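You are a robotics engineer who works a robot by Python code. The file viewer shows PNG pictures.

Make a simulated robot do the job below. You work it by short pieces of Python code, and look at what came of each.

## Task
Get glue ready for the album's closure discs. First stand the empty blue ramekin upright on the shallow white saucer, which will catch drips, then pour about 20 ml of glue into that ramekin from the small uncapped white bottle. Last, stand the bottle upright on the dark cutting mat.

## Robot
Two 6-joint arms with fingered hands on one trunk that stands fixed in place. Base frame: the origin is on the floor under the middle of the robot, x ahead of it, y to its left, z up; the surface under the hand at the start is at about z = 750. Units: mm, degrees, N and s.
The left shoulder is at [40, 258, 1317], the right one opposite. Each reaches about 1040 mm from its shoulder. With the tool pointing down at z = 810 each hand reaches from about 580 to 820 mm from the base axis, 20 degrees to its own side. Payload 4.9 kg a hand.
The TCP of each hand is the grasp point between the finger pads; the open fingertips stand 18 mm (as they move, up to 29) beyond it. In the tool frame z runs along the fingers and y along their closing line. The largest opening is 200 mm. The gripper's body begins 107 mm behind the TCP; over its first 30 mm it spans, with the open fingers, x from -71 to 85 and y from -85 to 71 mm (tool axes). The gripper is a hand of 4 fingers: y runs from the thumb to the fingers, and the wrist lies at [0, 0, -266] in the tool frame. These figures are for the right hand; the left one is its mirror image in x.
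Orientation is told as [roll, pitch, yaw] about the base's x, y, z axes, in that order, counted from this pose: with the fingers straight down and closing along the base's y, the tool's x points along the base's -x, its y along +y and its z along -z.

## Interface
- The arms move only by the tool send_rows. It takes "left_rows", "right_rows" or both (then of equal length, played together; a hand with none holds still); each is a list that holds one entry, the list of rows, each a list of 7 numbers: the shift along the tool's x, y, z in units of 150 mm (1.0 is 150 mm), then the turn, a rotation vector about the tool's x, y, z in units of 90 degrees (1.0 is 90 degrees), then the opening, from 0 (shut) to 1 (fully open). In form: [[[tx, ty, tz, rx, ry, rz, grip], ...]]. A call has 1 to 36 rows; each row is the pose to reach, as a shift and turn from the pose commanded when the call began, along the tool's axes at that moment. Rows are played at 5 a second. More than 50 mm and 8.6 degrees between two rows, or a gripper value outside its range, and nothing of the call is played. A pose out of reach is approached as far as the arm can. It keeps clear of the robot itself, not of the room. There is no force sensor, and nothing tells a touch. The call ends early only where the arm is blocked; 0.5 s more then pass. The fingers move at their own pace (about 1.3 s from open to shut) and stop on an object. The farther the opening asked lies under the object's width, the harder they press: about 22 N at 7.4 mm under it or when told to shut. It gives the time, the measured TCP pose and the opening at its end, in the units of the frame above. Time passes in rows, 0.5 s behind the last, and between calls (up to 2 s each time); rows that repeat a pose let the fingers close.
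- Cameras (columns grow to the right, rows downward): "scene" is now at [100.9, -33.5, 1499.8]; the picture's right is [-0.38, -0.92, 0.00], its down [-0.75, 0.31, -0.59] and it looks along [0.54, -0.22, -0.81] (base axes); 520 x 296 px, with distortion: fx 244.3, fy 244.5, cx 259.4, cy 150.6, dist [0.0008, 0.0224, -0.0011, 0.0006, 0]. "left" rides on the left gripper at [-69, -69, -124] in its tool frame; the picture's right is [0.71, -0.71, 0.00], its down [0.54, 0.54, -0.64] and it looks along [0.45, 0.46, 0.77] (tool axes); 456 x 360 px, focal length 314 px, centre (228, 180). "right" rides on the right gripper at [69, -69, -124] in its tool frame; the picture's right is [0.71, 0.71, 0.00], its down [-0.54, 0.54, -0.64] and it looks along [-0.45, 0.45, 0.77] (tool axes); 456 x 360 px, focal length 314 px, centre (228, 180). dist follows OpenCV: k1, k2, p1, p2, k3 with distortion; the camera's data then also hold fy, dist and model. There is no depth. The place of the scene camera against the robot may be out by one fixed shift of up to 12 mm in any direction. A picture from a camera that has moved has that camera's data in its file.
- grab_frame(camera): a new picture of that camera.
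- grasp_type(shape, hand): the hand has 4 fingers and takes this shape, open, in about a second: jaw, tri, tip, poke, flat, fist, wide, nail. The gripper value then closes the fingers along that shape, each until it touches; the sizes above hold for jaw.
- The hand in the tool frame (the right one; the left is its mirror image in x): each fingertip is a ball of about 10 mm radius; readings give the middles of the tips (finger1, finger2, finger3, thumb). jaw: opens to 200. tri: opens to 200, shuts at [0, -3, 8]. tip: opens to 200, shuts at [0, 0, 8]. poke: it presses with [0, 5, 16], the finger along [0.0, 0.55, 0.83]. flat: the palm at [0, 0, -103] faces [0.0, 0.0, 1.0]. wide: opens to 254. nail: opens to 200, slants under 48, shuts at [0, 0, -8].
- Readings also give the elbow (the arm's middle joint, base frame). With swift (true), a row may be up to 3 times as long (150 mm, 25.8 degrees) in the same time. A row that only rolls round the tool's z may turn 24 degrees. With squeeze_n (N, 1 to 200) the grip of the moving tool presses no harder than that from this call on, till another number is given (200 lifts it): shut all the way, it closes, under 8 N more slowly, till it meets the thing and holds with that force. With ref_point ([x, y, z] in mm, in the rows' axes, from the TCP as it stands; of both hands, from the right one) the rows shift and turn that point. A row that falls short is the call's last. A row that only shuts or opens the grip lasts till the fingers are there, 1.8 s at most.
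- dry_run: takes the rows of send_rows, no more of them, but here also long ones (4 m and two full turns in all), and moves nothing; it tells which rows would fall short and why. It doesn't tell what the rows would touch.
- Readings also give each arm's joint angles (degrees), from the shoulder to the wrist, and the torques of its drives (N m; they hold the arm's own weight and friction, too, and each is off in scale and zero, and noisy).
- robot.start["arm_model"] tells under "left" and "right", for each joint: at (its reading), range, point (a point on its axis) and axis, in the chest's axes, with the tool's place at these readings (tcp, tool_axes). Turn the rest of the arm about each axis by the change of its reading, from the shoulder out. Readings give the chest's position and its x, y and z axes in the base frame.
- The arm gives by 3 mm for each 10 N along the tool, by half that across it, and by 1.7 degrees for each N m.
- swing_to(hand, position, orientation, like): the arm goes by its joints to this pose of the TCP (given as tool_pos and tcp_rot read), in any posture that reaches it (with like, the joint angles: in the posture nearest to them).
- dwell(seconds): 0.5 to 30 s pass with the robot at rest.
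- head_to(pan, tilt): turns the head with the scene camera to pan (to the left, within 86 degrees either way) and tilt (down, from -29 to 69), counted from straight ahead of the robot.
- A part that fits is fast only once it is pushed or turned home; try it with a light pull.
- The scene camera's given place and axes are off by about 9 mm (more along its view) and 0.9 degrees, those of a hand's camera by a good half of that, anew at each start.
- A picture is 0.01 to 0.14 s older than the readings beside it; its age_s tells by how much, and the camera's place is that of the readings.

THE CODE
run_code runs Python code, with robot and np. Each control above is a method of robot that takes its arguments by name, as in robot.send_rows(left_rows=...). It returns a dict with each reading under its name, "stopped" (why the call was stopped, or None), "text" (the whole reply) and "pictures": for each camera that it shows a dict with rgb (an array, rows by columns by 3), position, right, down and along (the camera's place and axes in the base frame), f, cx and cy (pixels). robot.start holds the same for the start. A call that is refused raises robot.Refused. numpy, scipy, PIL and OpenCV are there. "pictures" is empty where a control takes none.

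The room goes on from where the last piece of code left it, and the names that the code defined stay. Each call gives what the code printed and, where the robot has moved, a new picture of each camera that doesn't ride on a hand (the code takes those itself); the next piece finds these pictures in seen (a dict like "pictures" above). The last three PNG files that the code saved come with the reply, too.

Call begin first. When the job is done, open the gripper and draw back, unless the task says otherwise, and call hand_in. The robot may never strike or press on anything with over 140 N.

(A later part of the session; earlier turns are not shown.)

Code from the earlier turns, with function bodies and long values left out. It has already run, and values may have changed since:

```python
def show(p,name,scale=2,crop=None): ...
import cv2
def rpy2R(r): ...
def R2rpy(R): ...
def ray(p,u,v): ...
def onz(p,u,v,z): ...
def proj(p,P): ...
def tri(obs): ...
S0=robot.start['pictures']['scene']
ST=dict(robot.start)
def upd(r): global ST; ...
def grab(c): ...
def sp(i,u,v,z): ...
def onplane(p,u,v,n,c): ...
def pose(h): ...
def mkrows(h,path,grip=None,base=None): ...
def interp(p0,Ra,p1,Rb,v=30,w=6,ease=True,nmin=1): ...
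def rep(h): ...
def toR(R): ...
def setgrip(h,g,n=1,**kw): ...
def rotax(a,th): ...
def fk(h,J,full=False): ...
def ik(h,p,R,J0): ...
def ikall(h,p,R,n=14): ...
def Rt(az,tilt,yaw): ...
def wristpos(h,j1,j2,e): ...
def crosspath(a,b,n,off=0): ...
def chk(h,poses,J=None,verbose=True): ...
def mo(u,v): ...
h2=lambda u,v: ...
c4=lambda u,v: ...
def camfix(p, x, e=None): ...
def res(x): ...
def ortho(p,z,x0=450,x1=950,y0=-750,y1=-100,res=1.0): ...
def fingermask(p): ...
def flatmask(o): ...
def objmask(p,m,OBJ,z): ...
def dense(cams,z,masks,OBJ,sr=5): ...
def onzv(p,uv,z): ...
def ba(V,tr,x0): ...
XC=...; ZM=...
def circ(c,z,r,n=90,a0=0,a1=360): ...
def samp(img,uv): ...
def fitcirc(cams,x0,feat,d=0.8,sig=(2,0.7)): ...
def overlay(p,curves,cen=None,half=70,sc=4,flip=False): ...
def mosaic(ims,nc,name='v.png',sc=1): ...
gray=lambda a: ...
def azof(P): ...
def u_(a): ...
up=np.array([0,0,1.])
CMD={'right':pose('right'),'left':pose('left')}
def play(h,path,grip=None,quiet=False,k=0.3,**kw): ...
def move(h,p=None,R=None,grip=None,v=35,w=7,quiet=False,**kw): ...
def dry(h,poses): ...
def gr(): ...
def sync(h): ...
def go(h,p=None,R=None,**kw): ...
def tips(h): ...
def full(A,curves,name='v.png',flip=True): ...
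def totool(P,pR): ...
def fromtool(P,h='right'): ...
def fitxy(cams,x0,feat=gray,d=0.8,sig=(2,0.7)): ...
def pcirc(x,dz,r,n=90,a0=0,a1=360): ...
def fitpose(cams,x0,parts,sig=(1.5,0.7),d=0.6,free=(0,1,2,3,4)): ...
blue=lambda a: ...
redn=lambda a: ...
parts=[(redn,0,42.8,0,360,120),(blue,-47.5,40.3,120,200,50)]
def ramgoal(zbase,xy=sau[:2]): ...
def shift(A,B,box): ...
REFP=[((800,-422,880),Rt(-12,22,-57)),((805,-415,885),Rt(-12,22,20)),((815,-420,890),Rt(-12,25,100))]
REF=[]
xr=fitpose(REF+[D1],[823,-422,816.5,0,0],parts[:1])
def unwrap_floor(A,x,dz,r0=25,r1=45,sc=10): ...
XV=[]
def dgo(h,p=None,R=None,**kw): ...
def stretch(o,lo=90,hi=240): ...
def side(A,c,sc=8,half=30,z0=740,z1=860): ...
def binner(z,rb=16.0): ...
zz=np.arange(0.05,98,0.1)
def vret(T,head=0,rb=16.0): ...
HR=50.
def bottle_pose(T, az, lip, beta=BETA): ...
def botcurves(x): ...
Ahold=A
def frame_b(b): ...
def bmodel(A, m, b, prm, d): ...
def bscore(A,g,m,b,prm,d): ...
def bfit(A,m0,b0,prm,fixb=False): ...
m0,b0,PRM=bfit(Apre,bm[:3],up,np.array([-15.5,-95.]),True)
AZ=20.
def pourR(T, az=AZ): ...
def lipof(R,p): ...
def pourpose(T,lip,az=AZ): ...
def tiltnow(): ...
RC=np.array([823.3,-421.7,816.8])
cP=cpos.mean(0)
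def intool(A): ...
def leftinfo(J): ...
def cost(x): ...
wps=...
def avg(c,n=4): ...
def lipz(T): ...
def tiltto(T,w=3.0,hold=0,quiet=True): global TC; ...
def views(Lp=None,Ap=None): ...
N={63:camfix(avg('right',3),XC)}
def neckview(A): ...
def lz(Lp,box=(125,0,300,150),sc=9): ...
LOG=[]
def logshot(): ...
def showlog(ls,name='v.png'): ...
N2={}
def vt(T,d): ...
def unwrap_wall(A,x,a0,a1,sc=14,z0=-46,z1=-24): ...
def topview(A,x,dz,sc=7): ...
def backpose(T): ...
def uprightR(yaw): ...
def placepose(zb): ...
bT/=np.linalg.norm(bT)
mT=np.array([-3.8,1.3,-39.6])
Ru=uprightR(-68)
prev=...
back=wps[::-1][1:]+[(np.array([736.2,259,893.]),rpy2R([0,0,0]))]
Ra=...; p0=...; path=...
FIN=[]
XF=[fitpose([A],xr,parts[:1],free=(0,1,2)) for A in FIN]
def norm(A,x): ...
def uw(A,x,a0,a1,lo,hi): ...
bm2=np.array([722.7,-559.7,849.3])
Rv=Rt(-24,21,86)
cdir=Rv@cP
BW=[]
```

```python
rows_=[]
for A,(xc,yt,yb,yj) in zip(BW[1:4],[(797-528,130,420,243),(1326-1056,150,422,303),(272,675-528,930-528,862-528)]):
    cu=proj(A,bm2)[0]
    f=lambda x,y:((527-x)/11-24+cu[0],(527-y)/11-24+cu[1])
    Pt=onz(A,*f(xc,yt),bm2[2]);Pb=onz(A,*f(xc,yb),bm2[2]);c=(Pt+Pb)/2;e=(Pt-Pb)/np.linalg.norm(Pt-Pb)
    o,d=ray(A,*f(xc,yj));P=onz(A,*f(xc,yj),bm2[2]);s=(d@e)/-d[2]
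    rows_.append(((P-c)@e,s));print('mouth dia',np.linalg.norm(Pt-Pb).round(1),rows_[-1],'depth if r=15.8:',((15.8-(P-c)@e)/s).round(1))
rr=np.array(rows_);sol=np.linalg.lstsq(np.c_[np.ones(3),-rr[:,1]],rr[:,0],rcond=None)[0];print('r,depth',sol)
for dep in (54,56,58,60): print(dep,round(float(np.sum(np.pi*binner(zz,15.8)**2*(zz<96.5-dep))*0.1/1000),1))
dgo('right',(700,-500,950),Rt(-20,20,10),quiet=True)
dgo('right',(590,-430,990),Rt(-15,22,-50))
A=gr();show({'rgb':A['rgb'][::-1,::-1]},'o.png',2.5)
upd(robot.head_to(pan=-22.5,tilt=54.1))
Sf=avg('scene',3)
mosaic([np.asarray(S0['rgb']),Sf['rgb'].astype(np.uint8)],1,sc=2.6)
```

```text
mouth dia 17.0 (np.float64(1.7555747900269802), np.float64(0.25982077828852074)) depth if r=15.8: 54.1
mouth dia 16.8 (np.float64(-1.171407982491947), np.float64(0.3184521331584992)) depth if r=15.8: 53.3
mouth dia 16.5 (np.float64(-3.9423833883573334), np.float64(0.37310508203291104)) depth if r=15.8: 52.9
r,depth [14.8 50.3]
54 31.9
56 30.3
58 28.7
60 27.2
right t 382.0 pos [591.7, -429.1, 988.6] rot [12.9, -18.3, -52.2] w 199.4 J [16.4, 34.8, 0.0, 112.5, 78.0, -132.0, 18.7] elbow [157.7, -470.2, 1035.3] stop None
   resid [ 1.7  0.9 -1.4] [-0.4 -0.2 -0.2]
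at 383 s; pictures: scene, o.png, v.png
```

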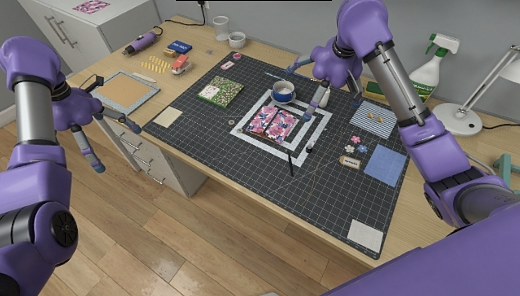

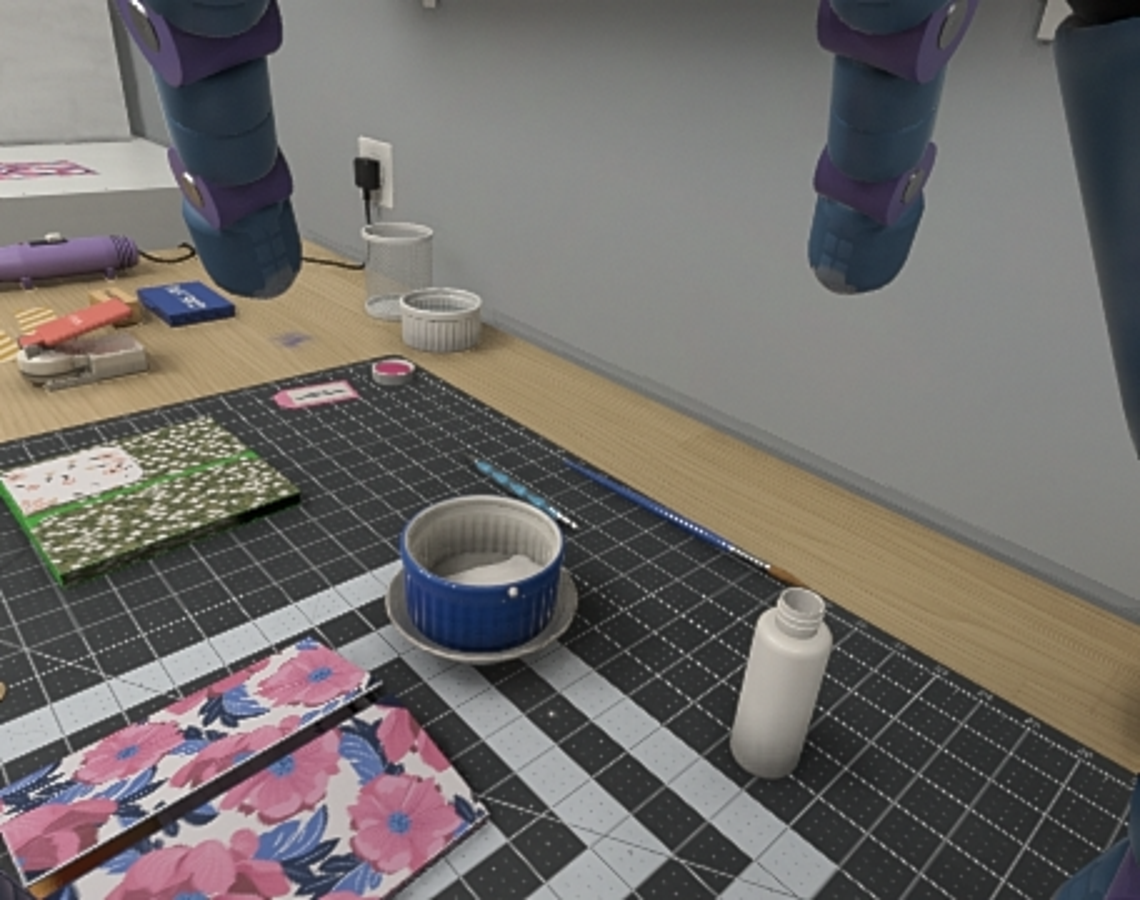

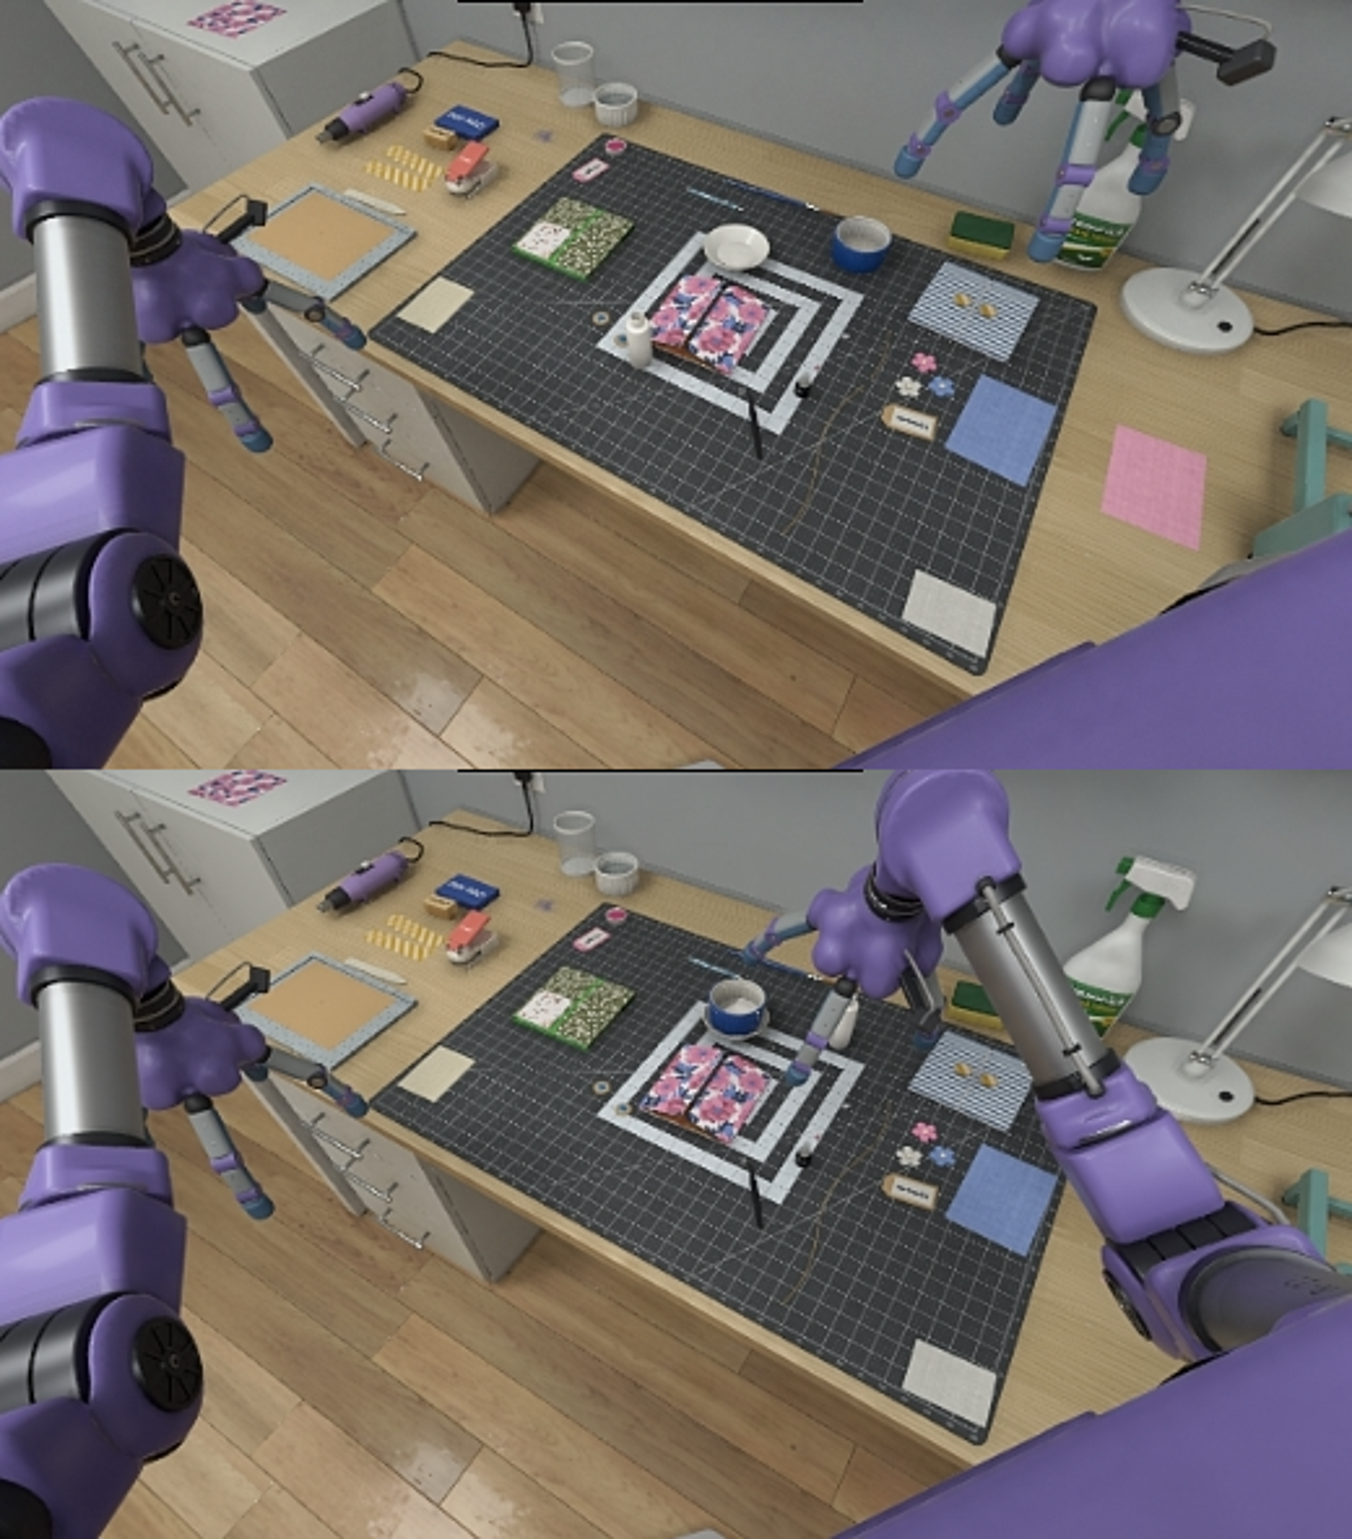

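```python
def prof(A,u0,u1): return np.asarray(A['rgb'],float)[:,u0:u1,0].mean(1)
def edge(A,u0,u1,v0,v1,sign):
    from scipy.ndimage import gaussian_filter1d
    g=sign*gaussian_filter1d(prof(A,u0,u1),0.8,order=1);i=v0+np.argmax(g[v0:v1]);return i+(g[i-1]-g[i+1])/(2*(g[i-1]-2*g[i]+g[i+1]))
frames=[('hold',Ahold)]+[(f'N{k}',v) for k,v in N.items()]+[(f'L{l[1]}',l[3]) for l in LOG[5::2]]+[(f'M{k}',v) for k,v in N2.items()]+[('end',prev)]
for nm,AA in frames:
    print(nm,'base',round(edge(AA,227,238,72,86,1),2),'neckbase',round(edge(AA,225,236,196,208,-1),2),'thread',round(edge(AA,225,236,208,216,-1),2))
ims=[cv2.resize(np.asarray(AA['rgb']).astype(np.uint8)[65:265,205:255][::-1,::-1],None,fx=5,fy=5,interpolation=cv2.INTER_CUBIC) for AA in (Ahold,N[63],N[70],N2[79],N2[80.2],N2[81.3],prev)]
mosaic(ims,7)
```

```text
hold base 71.99 neckbase 201.55 thread 214.38
N63 base 78.44 neckbase 196.66 thread 208.77
N66 base 78.5 neckbase 196.7 thread 208.7
N68 base 78.5 neckbase 197.53 thread 208.79
N70 base 78.68 neckbase 197.53 thread 208.76
N71.5 base 78.58 neckbase 201.14 thread 208.67
N73 base 78.59 neckbase 197.25 thread 212.22
L79 base 78.58 neckbase 199.27 thread 212.3
L82.5 base 78.57 neckbase 199.5 thread 212.2
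L79 base 78.77 neckbase 199.18 thread 212.38
L76 base 78.79 neckbase 198.8 thread 212.22
L85 base 78.86 neckbase 199.39 thread 212.15
L86 base 78.96 neckbase 199.31 thread 212.04
L81.3 base 78.99 neckbase 199.07 thread 212.09
L50.5 base 79.66 neckbase 198.75 thread 211.86
M79 base 78.77 neckbase 199.15 thread 212.36
M77.5 base 78.74 neckbase 198.98 thread 212.31
M76 base 78.79 neckbase 198.81 thread 212.27
M81 base 78.85 neckbase 199.19 thread 212.07
M80.2 base 78.88 neckbase 199.21 thread 212.18
M81.3 base 78.99 neckbase 199.07 thread 212.08
end base 80.14 neckbase 199.32 thread 212.03
at 383 s; pictures: v.png
```

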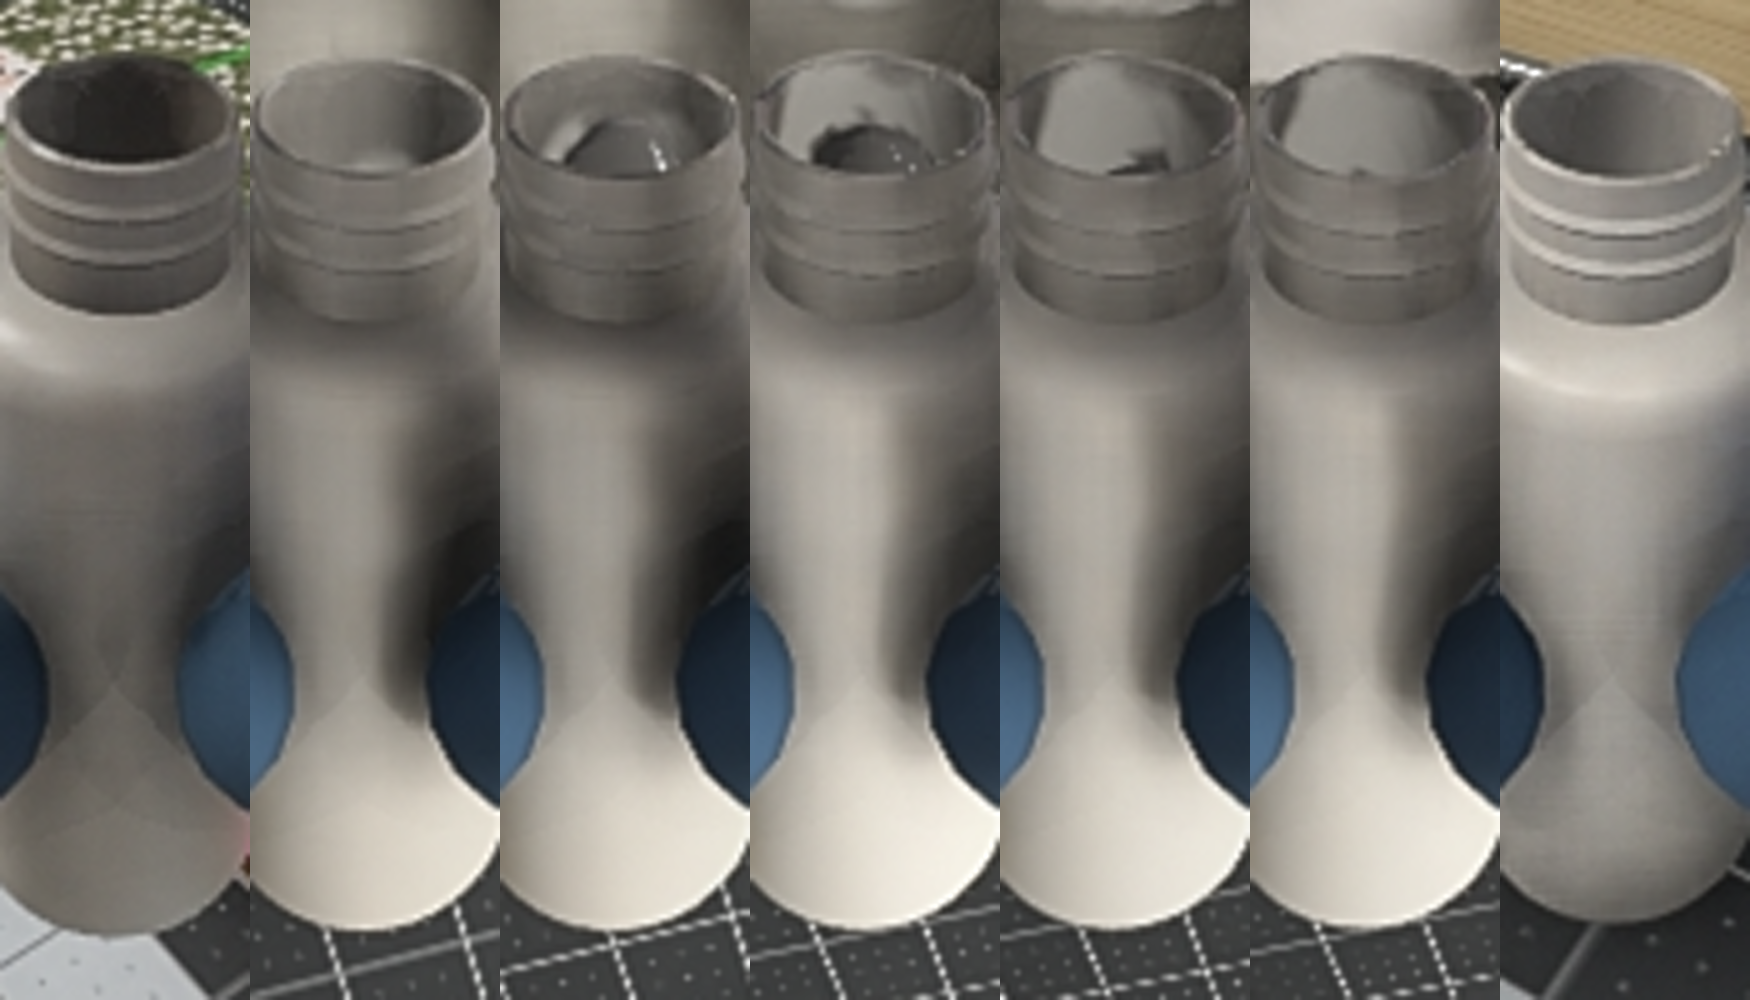

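```python
upd(robot.head_to(pan=-32,tilt=42))
Rb2=Rt(-23,7.5,-68)
bm2=fitxy(BW[1:4],[722.7,-559.7,849.3,8.2],lambda a:-a[...,1],d=0.5,sig=(1.0,0.6));print(bm2)
ringb=np.array([bm2[0],bm2[1],ZM+HR]);Gb=ringb-8*Rb2[:,2]
dgo('right',(690,-520,930),Rt(-20,14,-62),quiet=True)
dgo('right',Gb+85*up,Rb2,grip=0.4)
setgrip('right',0.4,4)
dgo('right',Gb+40*up,Rb2,v=12)
A=gr();m,b,_=bfit(A,bm2[:3],up,PRM);print(m,np.degrees(b[:2]),tips('right').mean(0))
full(A,botcurves(np.r_[bm2[:3],0,0])+[tips('right')])
```

```text
[ 723.5 -559.6  849.3    8.2]
right t 387.0 pos [723.1, -560.3, 896.0] rot [5.2, -5.0, -68.3] w 150.3 J [48.8, 25.9, 0.0, 48.8, 53.6, -113.6, -1.7] elbow [312.8, -424.1, 1120.2] stop None
   resid [ 0.6 -1.1  0.3] [ 0.2  0.2 -0.1]
right t 390.1 pos [721.2, -559.5, 850.3] rot [5.3, -5.4, -68.3] w 80.3 J [47.6, 24.9, 0.0, 44.4, 49.0, -105.4, -6.2] elbow [309.3, -417.6, 1113.5] stop None
   resid [-1.3 -0.3 -0.4] [-0.1 -0.  -0.1]
[ 720.6 -558.2  850.7] [-0.8  0.2] [ 721.8 -560.5  842.7]
at 390 s; pictures: scene, v.png
```

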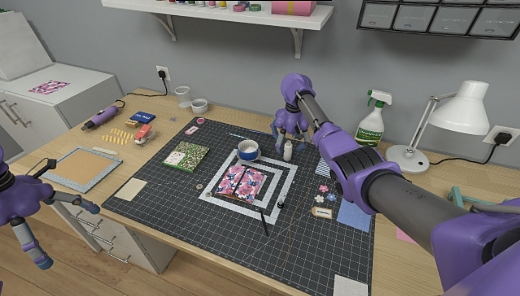

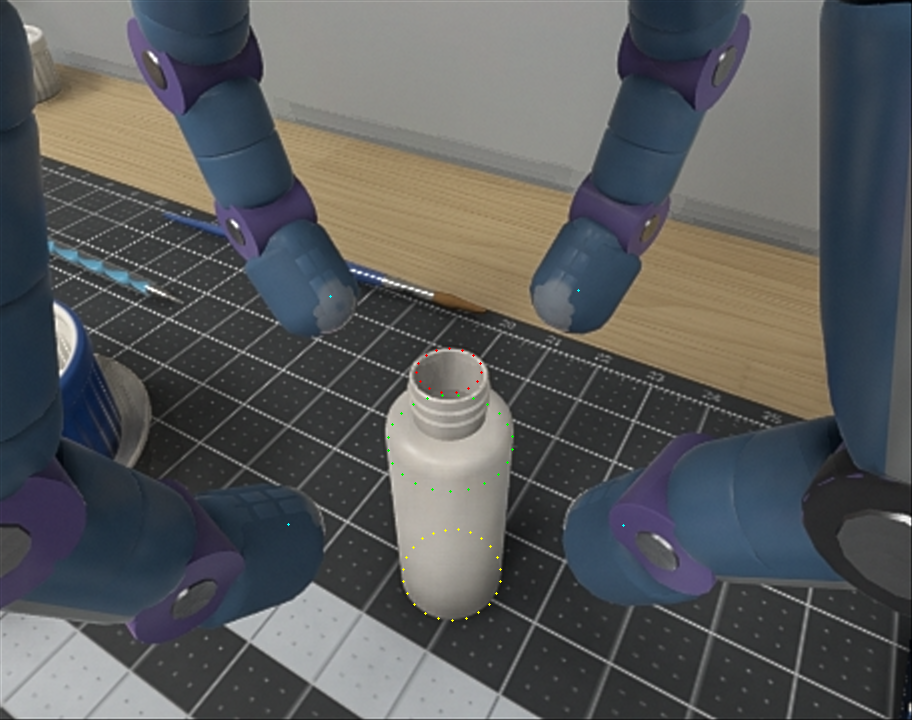

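```python
dgo('right',Gb,Rb2,v=10)
setgrip('right',0.25,4)
Apre2=camfix(avg('right',3),XC)
setgrip('right',0.0,1,squeeze_n=5);setgrip('right',0.0,3)
setgrip('right',0.0,4,squeeze_n=11);rep('right')
Ag2=gr()
go('right',Gb+10*up,Rb2,v=4)
Ah2=camfix(avg('right',3),XC);upd(robot.dwell(seconds=3));Ah3=camfix(avg('right',3),XC)
for AA in (Apre2,Ag2,Ah2,Ah3):
    m,b,_=bfit(intool(AA),mT,bT,PRM);print(m,np.round(b,3).tolist(),np.degrees(np.arccos(-b[2])).round(1),'base',round(edge(AA,227,238,72,86,1),2))
print(np.round(up@Apre2['tR'],3).tolist())
mosaic([cv2.resize(np.asarray(AA['rgb']).astype(np.uint8)[65:265,195:265][::-1,::-1],None,fx=5,fy=5,interpolation=cv2.INTER_CUBIC) for AA in (Apre2,Ag2,Ah2,Ah3,Ahold)],5)
```

```text
right t 391.6 pos [721.3, -559.4, 809.2] rot [5.3, -5.4, -68.3] w 80.3 J [48.5, 24.0, 0.0, 37.5, 44.6, -97.2, -11.1] elbow [319.1, -411.5, 1112.2] stop None
   resid [-1.2 -0.2 -1.5] [-0.1 -0.  -0.1]
right t 396.7 pos [721.0, -559.7, 808.8] rot [5.3, -5.4, -68.3] w 28.3 J [48.4, 24.0, 0.0, 37.5, 44.6, -97.1, -11.1] elbow [319.1, -411.5, 1112.2] stop None
right t 398.0 pos [721.9, -559.6, 820.4] rot [5.3, -5.4, -68.3] w 28.8 J [48.2, 24.2, 0.0, 39.4, 45.7, -99.4, -9.8] elbow [312.1, -411.8, 1113.1] stop None
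   resid [-0.6 -0.4 -0.3] [-0.1 -0.  -0.1]
[ -3.9   5.4 -39.4] [-0.087, 0.094, -0.992] 7.3 base 82.32
[ -2.6   3.3 -40.8] [-0.077, 0.081, -0.994] 6.4 base 81.31
[ -2.5   3.7 -40.8] [-0.074, 0.086, -0.994] 6.5 base 81.23
[ -3.2   3.5 -40.8] [-0.084, 0.083, -0.993] 6.8 base 81.21
[-0.094, 0.092, -0.991]
at 401 s; pictures: scene, v.png
```

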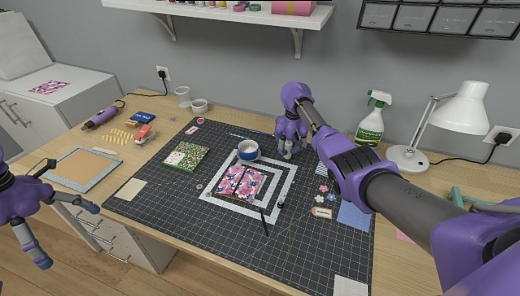

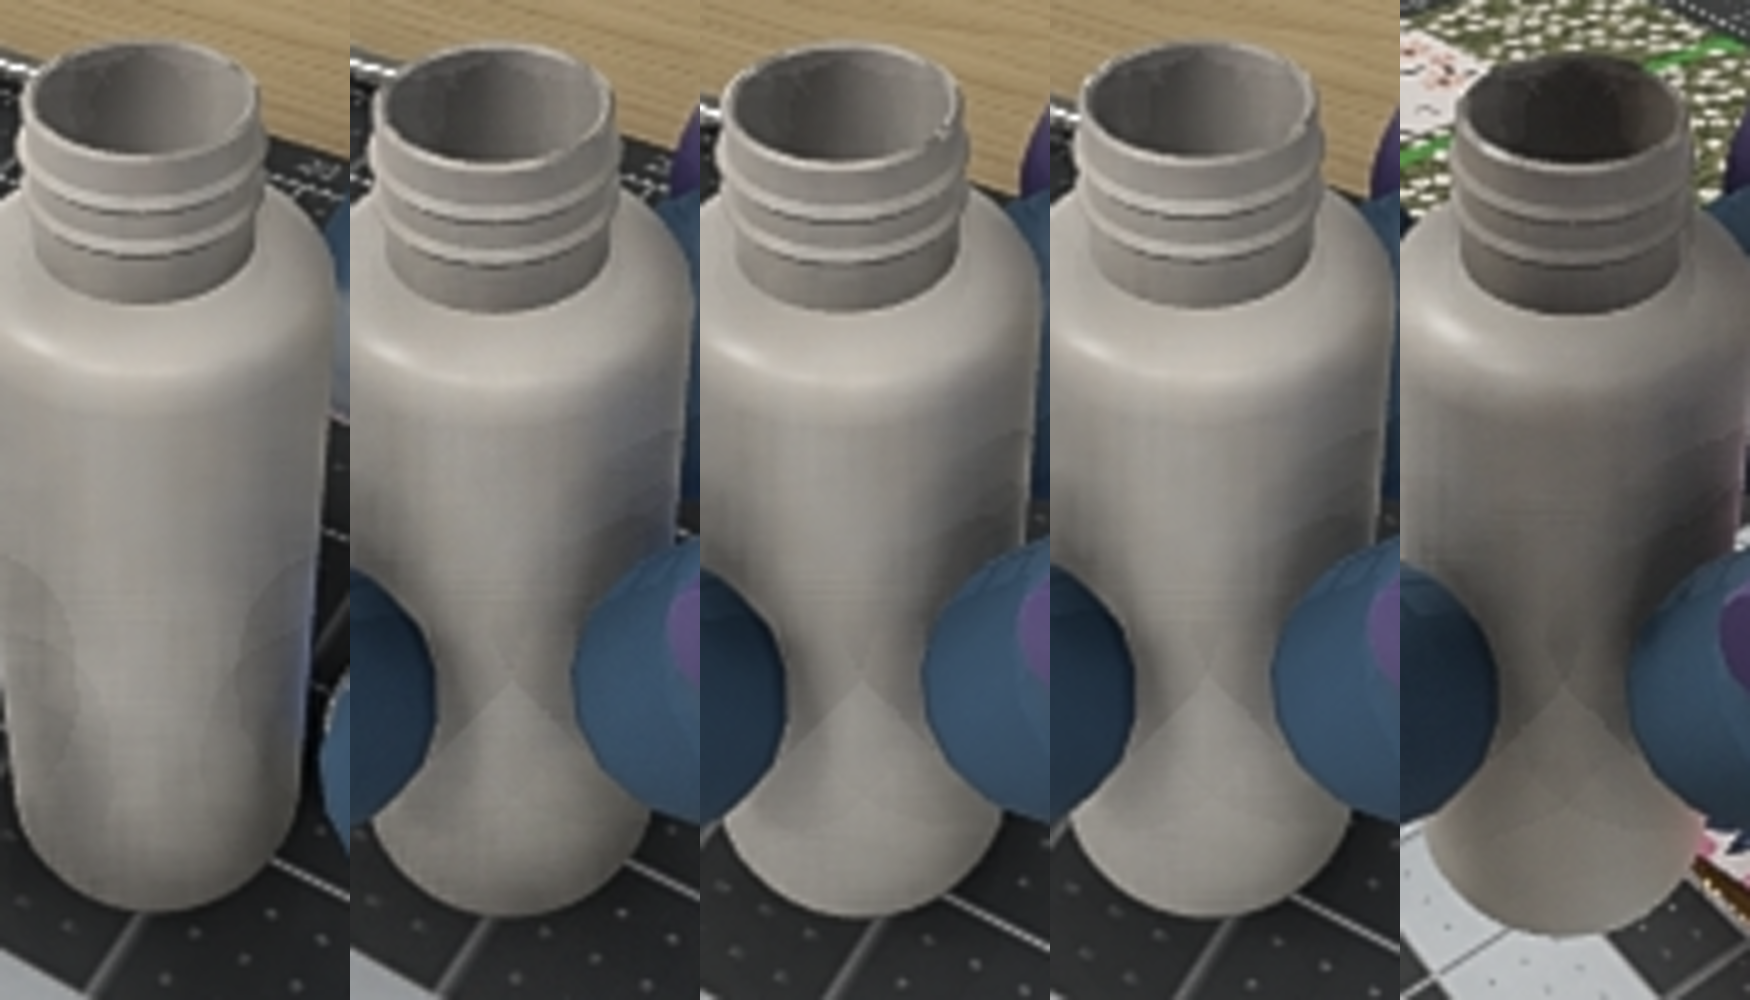

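```python
bT=np.array([-0.083,0.083,-0.993]);bT/=np.linalg.norm(bT);mT=np.array([-2.9,3.5,-40.8])
LIP=np.array([*(RC[:2]-12*u_(AZ)[:2]),0])
dgo('right',Gb+80*up,Rb2,v=15,quiet=True)
for p,R in [((745,-505,910),Rt(-15,12,-115)),((775,-455,915),Rt(5,18,-165)),pourpose(35,LIP+lipz(35)*up)]: dgo('right',p,R,v=18,w=5,quiet=True)
TC=35;rep('right')
r=dry('left',wps)
if 'every row' in r['text']:
    setgrip('left',0.55)
    path=[];p0,Ra=CMD['left']
    for P,R in wps: path+=interp(p0,Ra,P,R,22,5,False);p0,Ra=P,R
    play('left',path)
Lpre=avg('left',6)
tiltto(72,2.0);N3={};Ts3={}
for T in (78,79.5):
    tiltto(T,1.0);upd(robot.dwell(seconds=3));Ts3[T]=tiltnow();N3[T]=camfix(avg('right',3),XC);print(T,Ts3[T],lipof(pose('right')[1],pose('right')[0]),round(edge(N3[T],227,238,72,86,1),2))
mosaic([neckview(N3[T]) for T in N3],2,'o.png')
mosaic([views()],1)
```

```text
right t 413.2 pos [840.3, -415.0, 895.1] rot [-20.6, 19.8, 151.5] w 27.6 J [49.8, 17.2, 0.0, 46.3, 51.4, -87.0, 127.0] elbow [333.3, -369.8, 1113.1] stop None
every row is in reach
left fingertips at the last pose, as now bent (base frame): [[831.0, -209.0, 968.0], [826.0, -187.0, 815.0], [680.0, -235.0, 813.0], [684.0, -257.0, 966.0]]
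left t 421.2 pos [753.5, -215.3, 891.7] rot [-78.0, -45.1, 9.9] w 110.2 J [51.0, -17.0, 0.0, 13.8, 102.4, -62.3, 38.1] elbow [336.4, 148.3, 1116.6] stop None
   resid [-0.1 -1.3 -0.4] [0.  0.1 0.1]
78 78.14357008518535 [ 813.1 -426.2  882.2] 83.06
79.5 79.44636556272407 [ 812.2 -426.5  882.9] 83.15
at 434 s; pictures: scene, o.png, v.png
```

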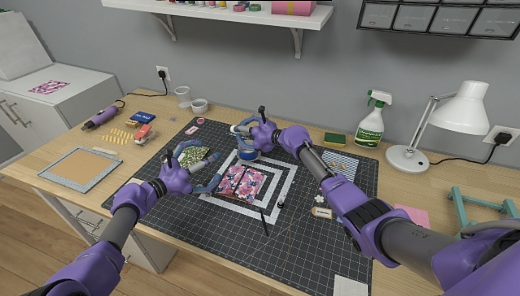

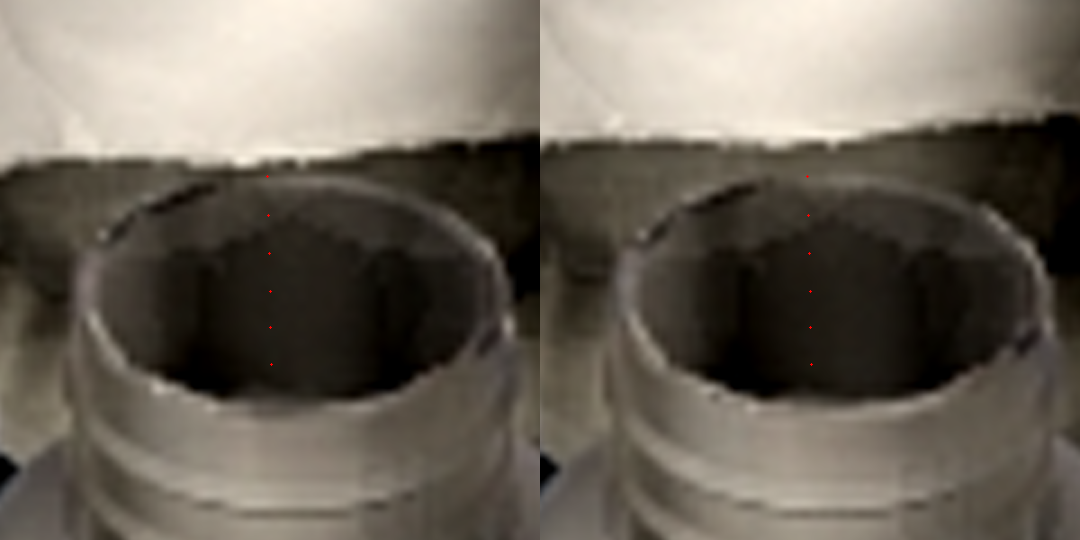

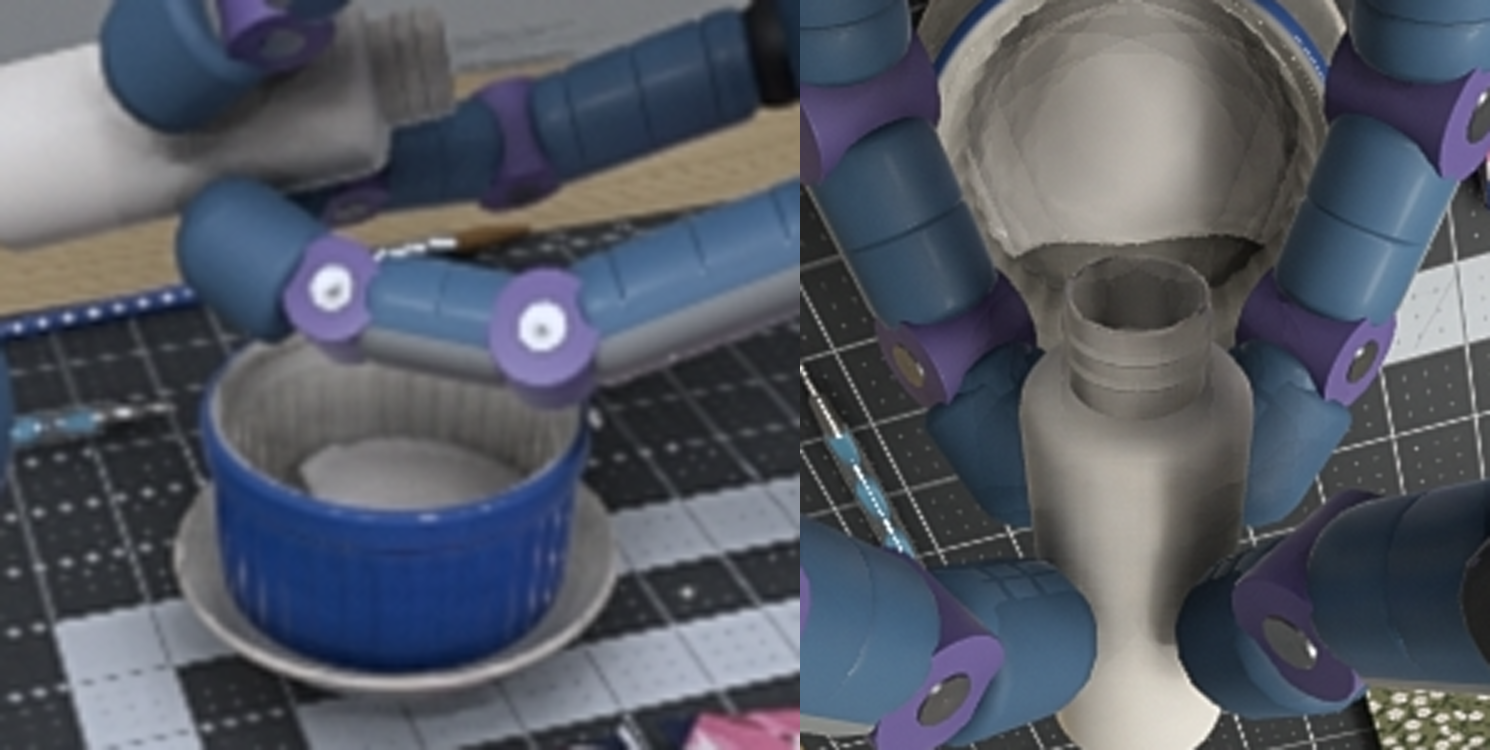

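```python
for T in (81,82):
    tiltto(T,1.0);upd(robot.dwell(seconds=4));Ts3[T]=tiltnow();N3[T]=camfix(avg('right',3),XC);print(T,Ts3[T],round(edge(N3[T],227,238,72,86,1),2))
mosaic([neckview(N3[T]) for T in (81,82)],2,'o.png')
```

```text
81 81.0190709781981 83.09
82 82.16267238535173 83.09
at 444 s; pictures: scene, o.png
```

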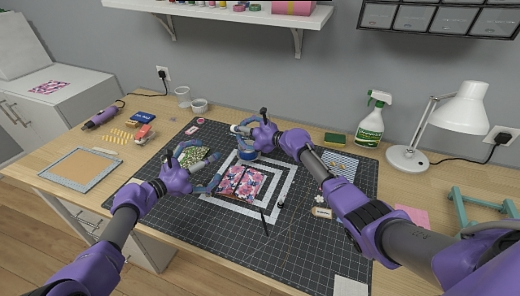

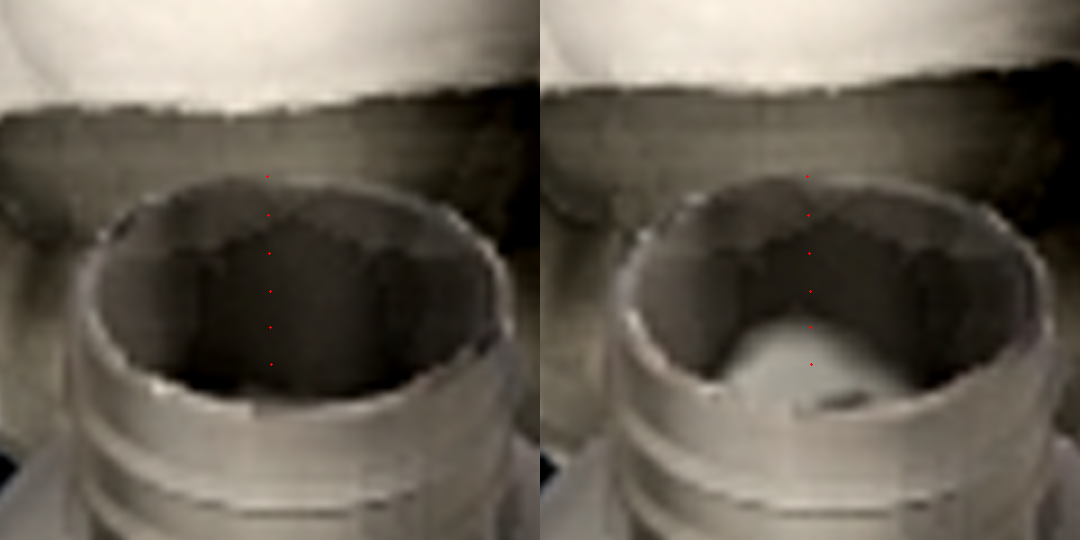

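```python
print(chk('right',[pourpose(88,LIP+lipz(88)*up)]))
tiltto(88,1.5);print(tiltnow(),lipof(pose('right')[1],pose('right')[0]),ST['clock'])
upd(robot.dwell(seconds=1.5));logshot()
upd(robot.dwell(seconds=2.0));logshot()
tiltto(83.2,1.6);upd(robot.dwell(seconds=5));Ts3[83.2]=tiltnow();N3[83.2]=camfix(avg('right',3),XC);logshot();print(Ts3[83.2],round(edge(N3[83.2],227,238,72,86,1),2))
mosaic([neckview(N3[T]) for T in (82,83.2)],2,'o.png')
showlog(LOG[-3:])
```

```text
J [ 27.8  21.9   0.   50.8 117.5 -38.8  51.7] err 0.0 elbow [ 230. -398. 1024.] wrist [ 604. -501.  931.]
(np.float64(3.3067850235895563e-13), array([ 27.8,  21.9,   0. ,  50.8, 117.5, -38.8,  51.7]))
88.26941966334816 [ 811.6 -426.7  883. ] 444.9
83.5054195706183 83.11
[(446.5, 88), (448.9, 88), (455.3, 83.2)]
at 455 s; pictures: scene, o.png, v.png
```

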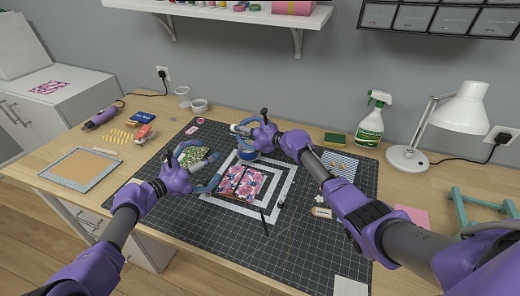

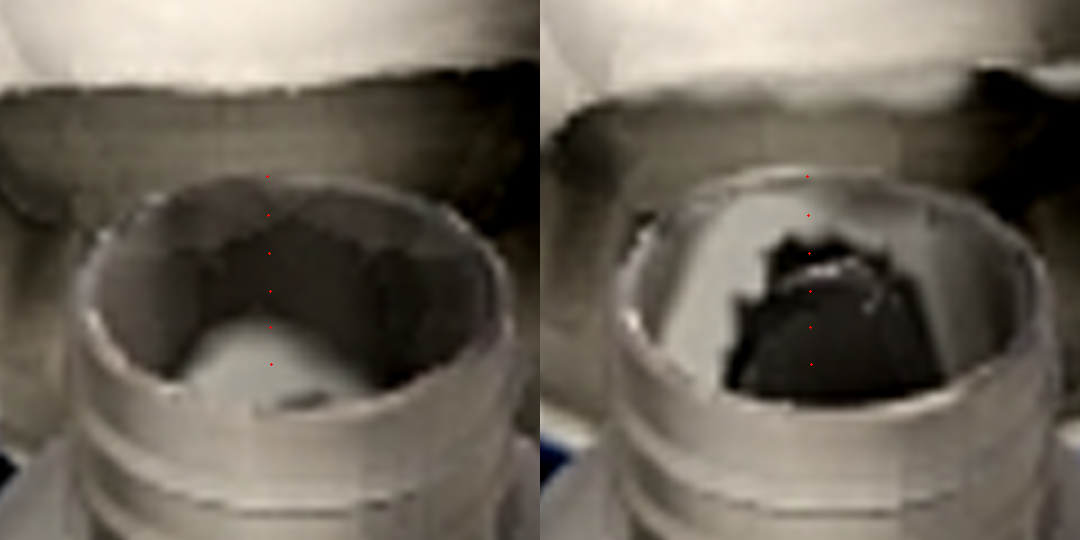

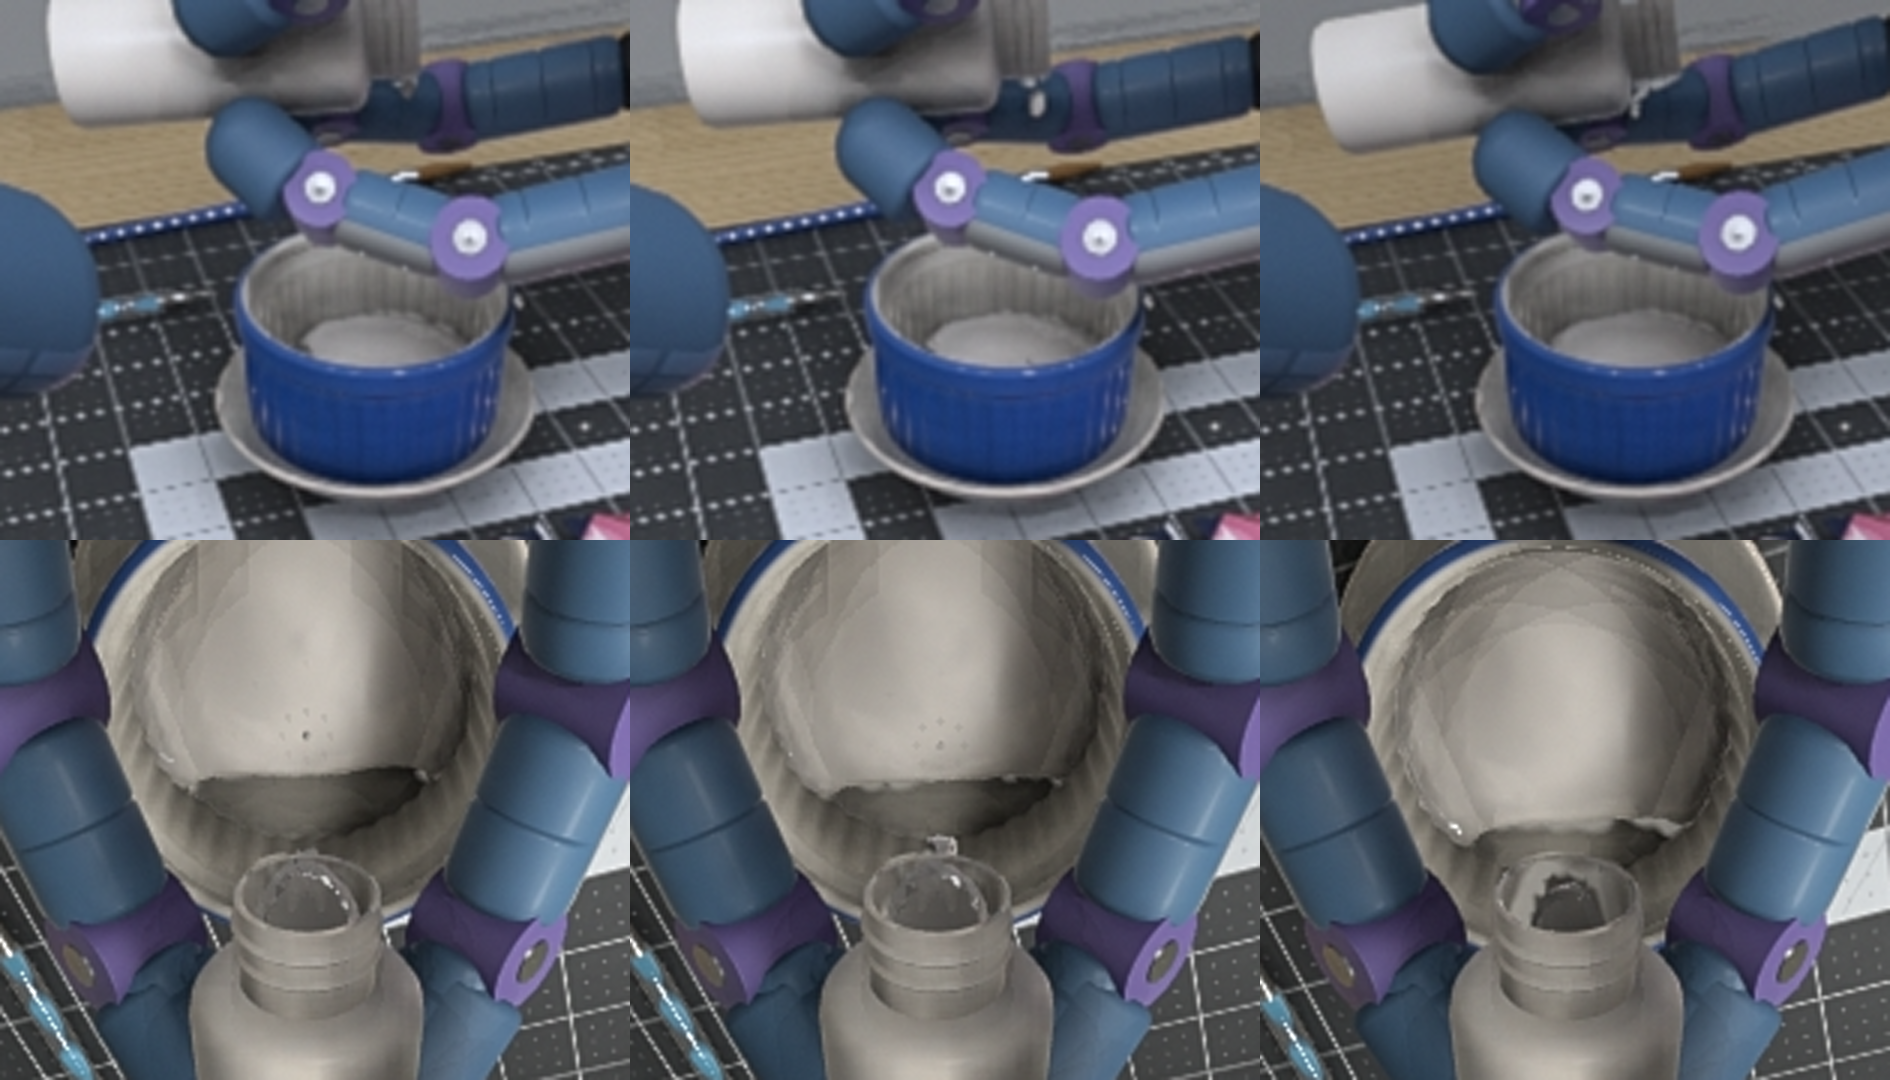

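```python
for T in (82.6,82.1):
    tiltto(T,1.0);upd(robot.dwell(seconds=5));Ts3[T]=tiltnow();N3[T]=camfix(avg('right',3),XC);print(T,Ts3[T],round(edge(N3[T],227,238,72,86,1),2))
mosaic([neckview(N3[T]) for T in (82,82.6,82.1)],3,'o.png')
def rimfit(A): return fitpose([A],[*RC,0.2,-0.5],[(redn,0,42.8,0,360,120)],free=(0,1,2))
mosaic([topview(N3[T],rimfit(N3[T]),-37) for T in (82,82.1)],2)
Lq=avg('left',6);xl1=rimfit(Lpre)
mosaic([unwrap_wall(dict(LL,rgb=LL['rgb']*k),xl1,-10,-130) for LL,k in ((Lpre,0.85),(Lq,1.1))],1,'t.png')
```

```text
82.6 82.87065280767385 83.17
82.1 82.08951381116914 83.15
at 467 s; pictures: scene, o.png, v.png, t.png
```

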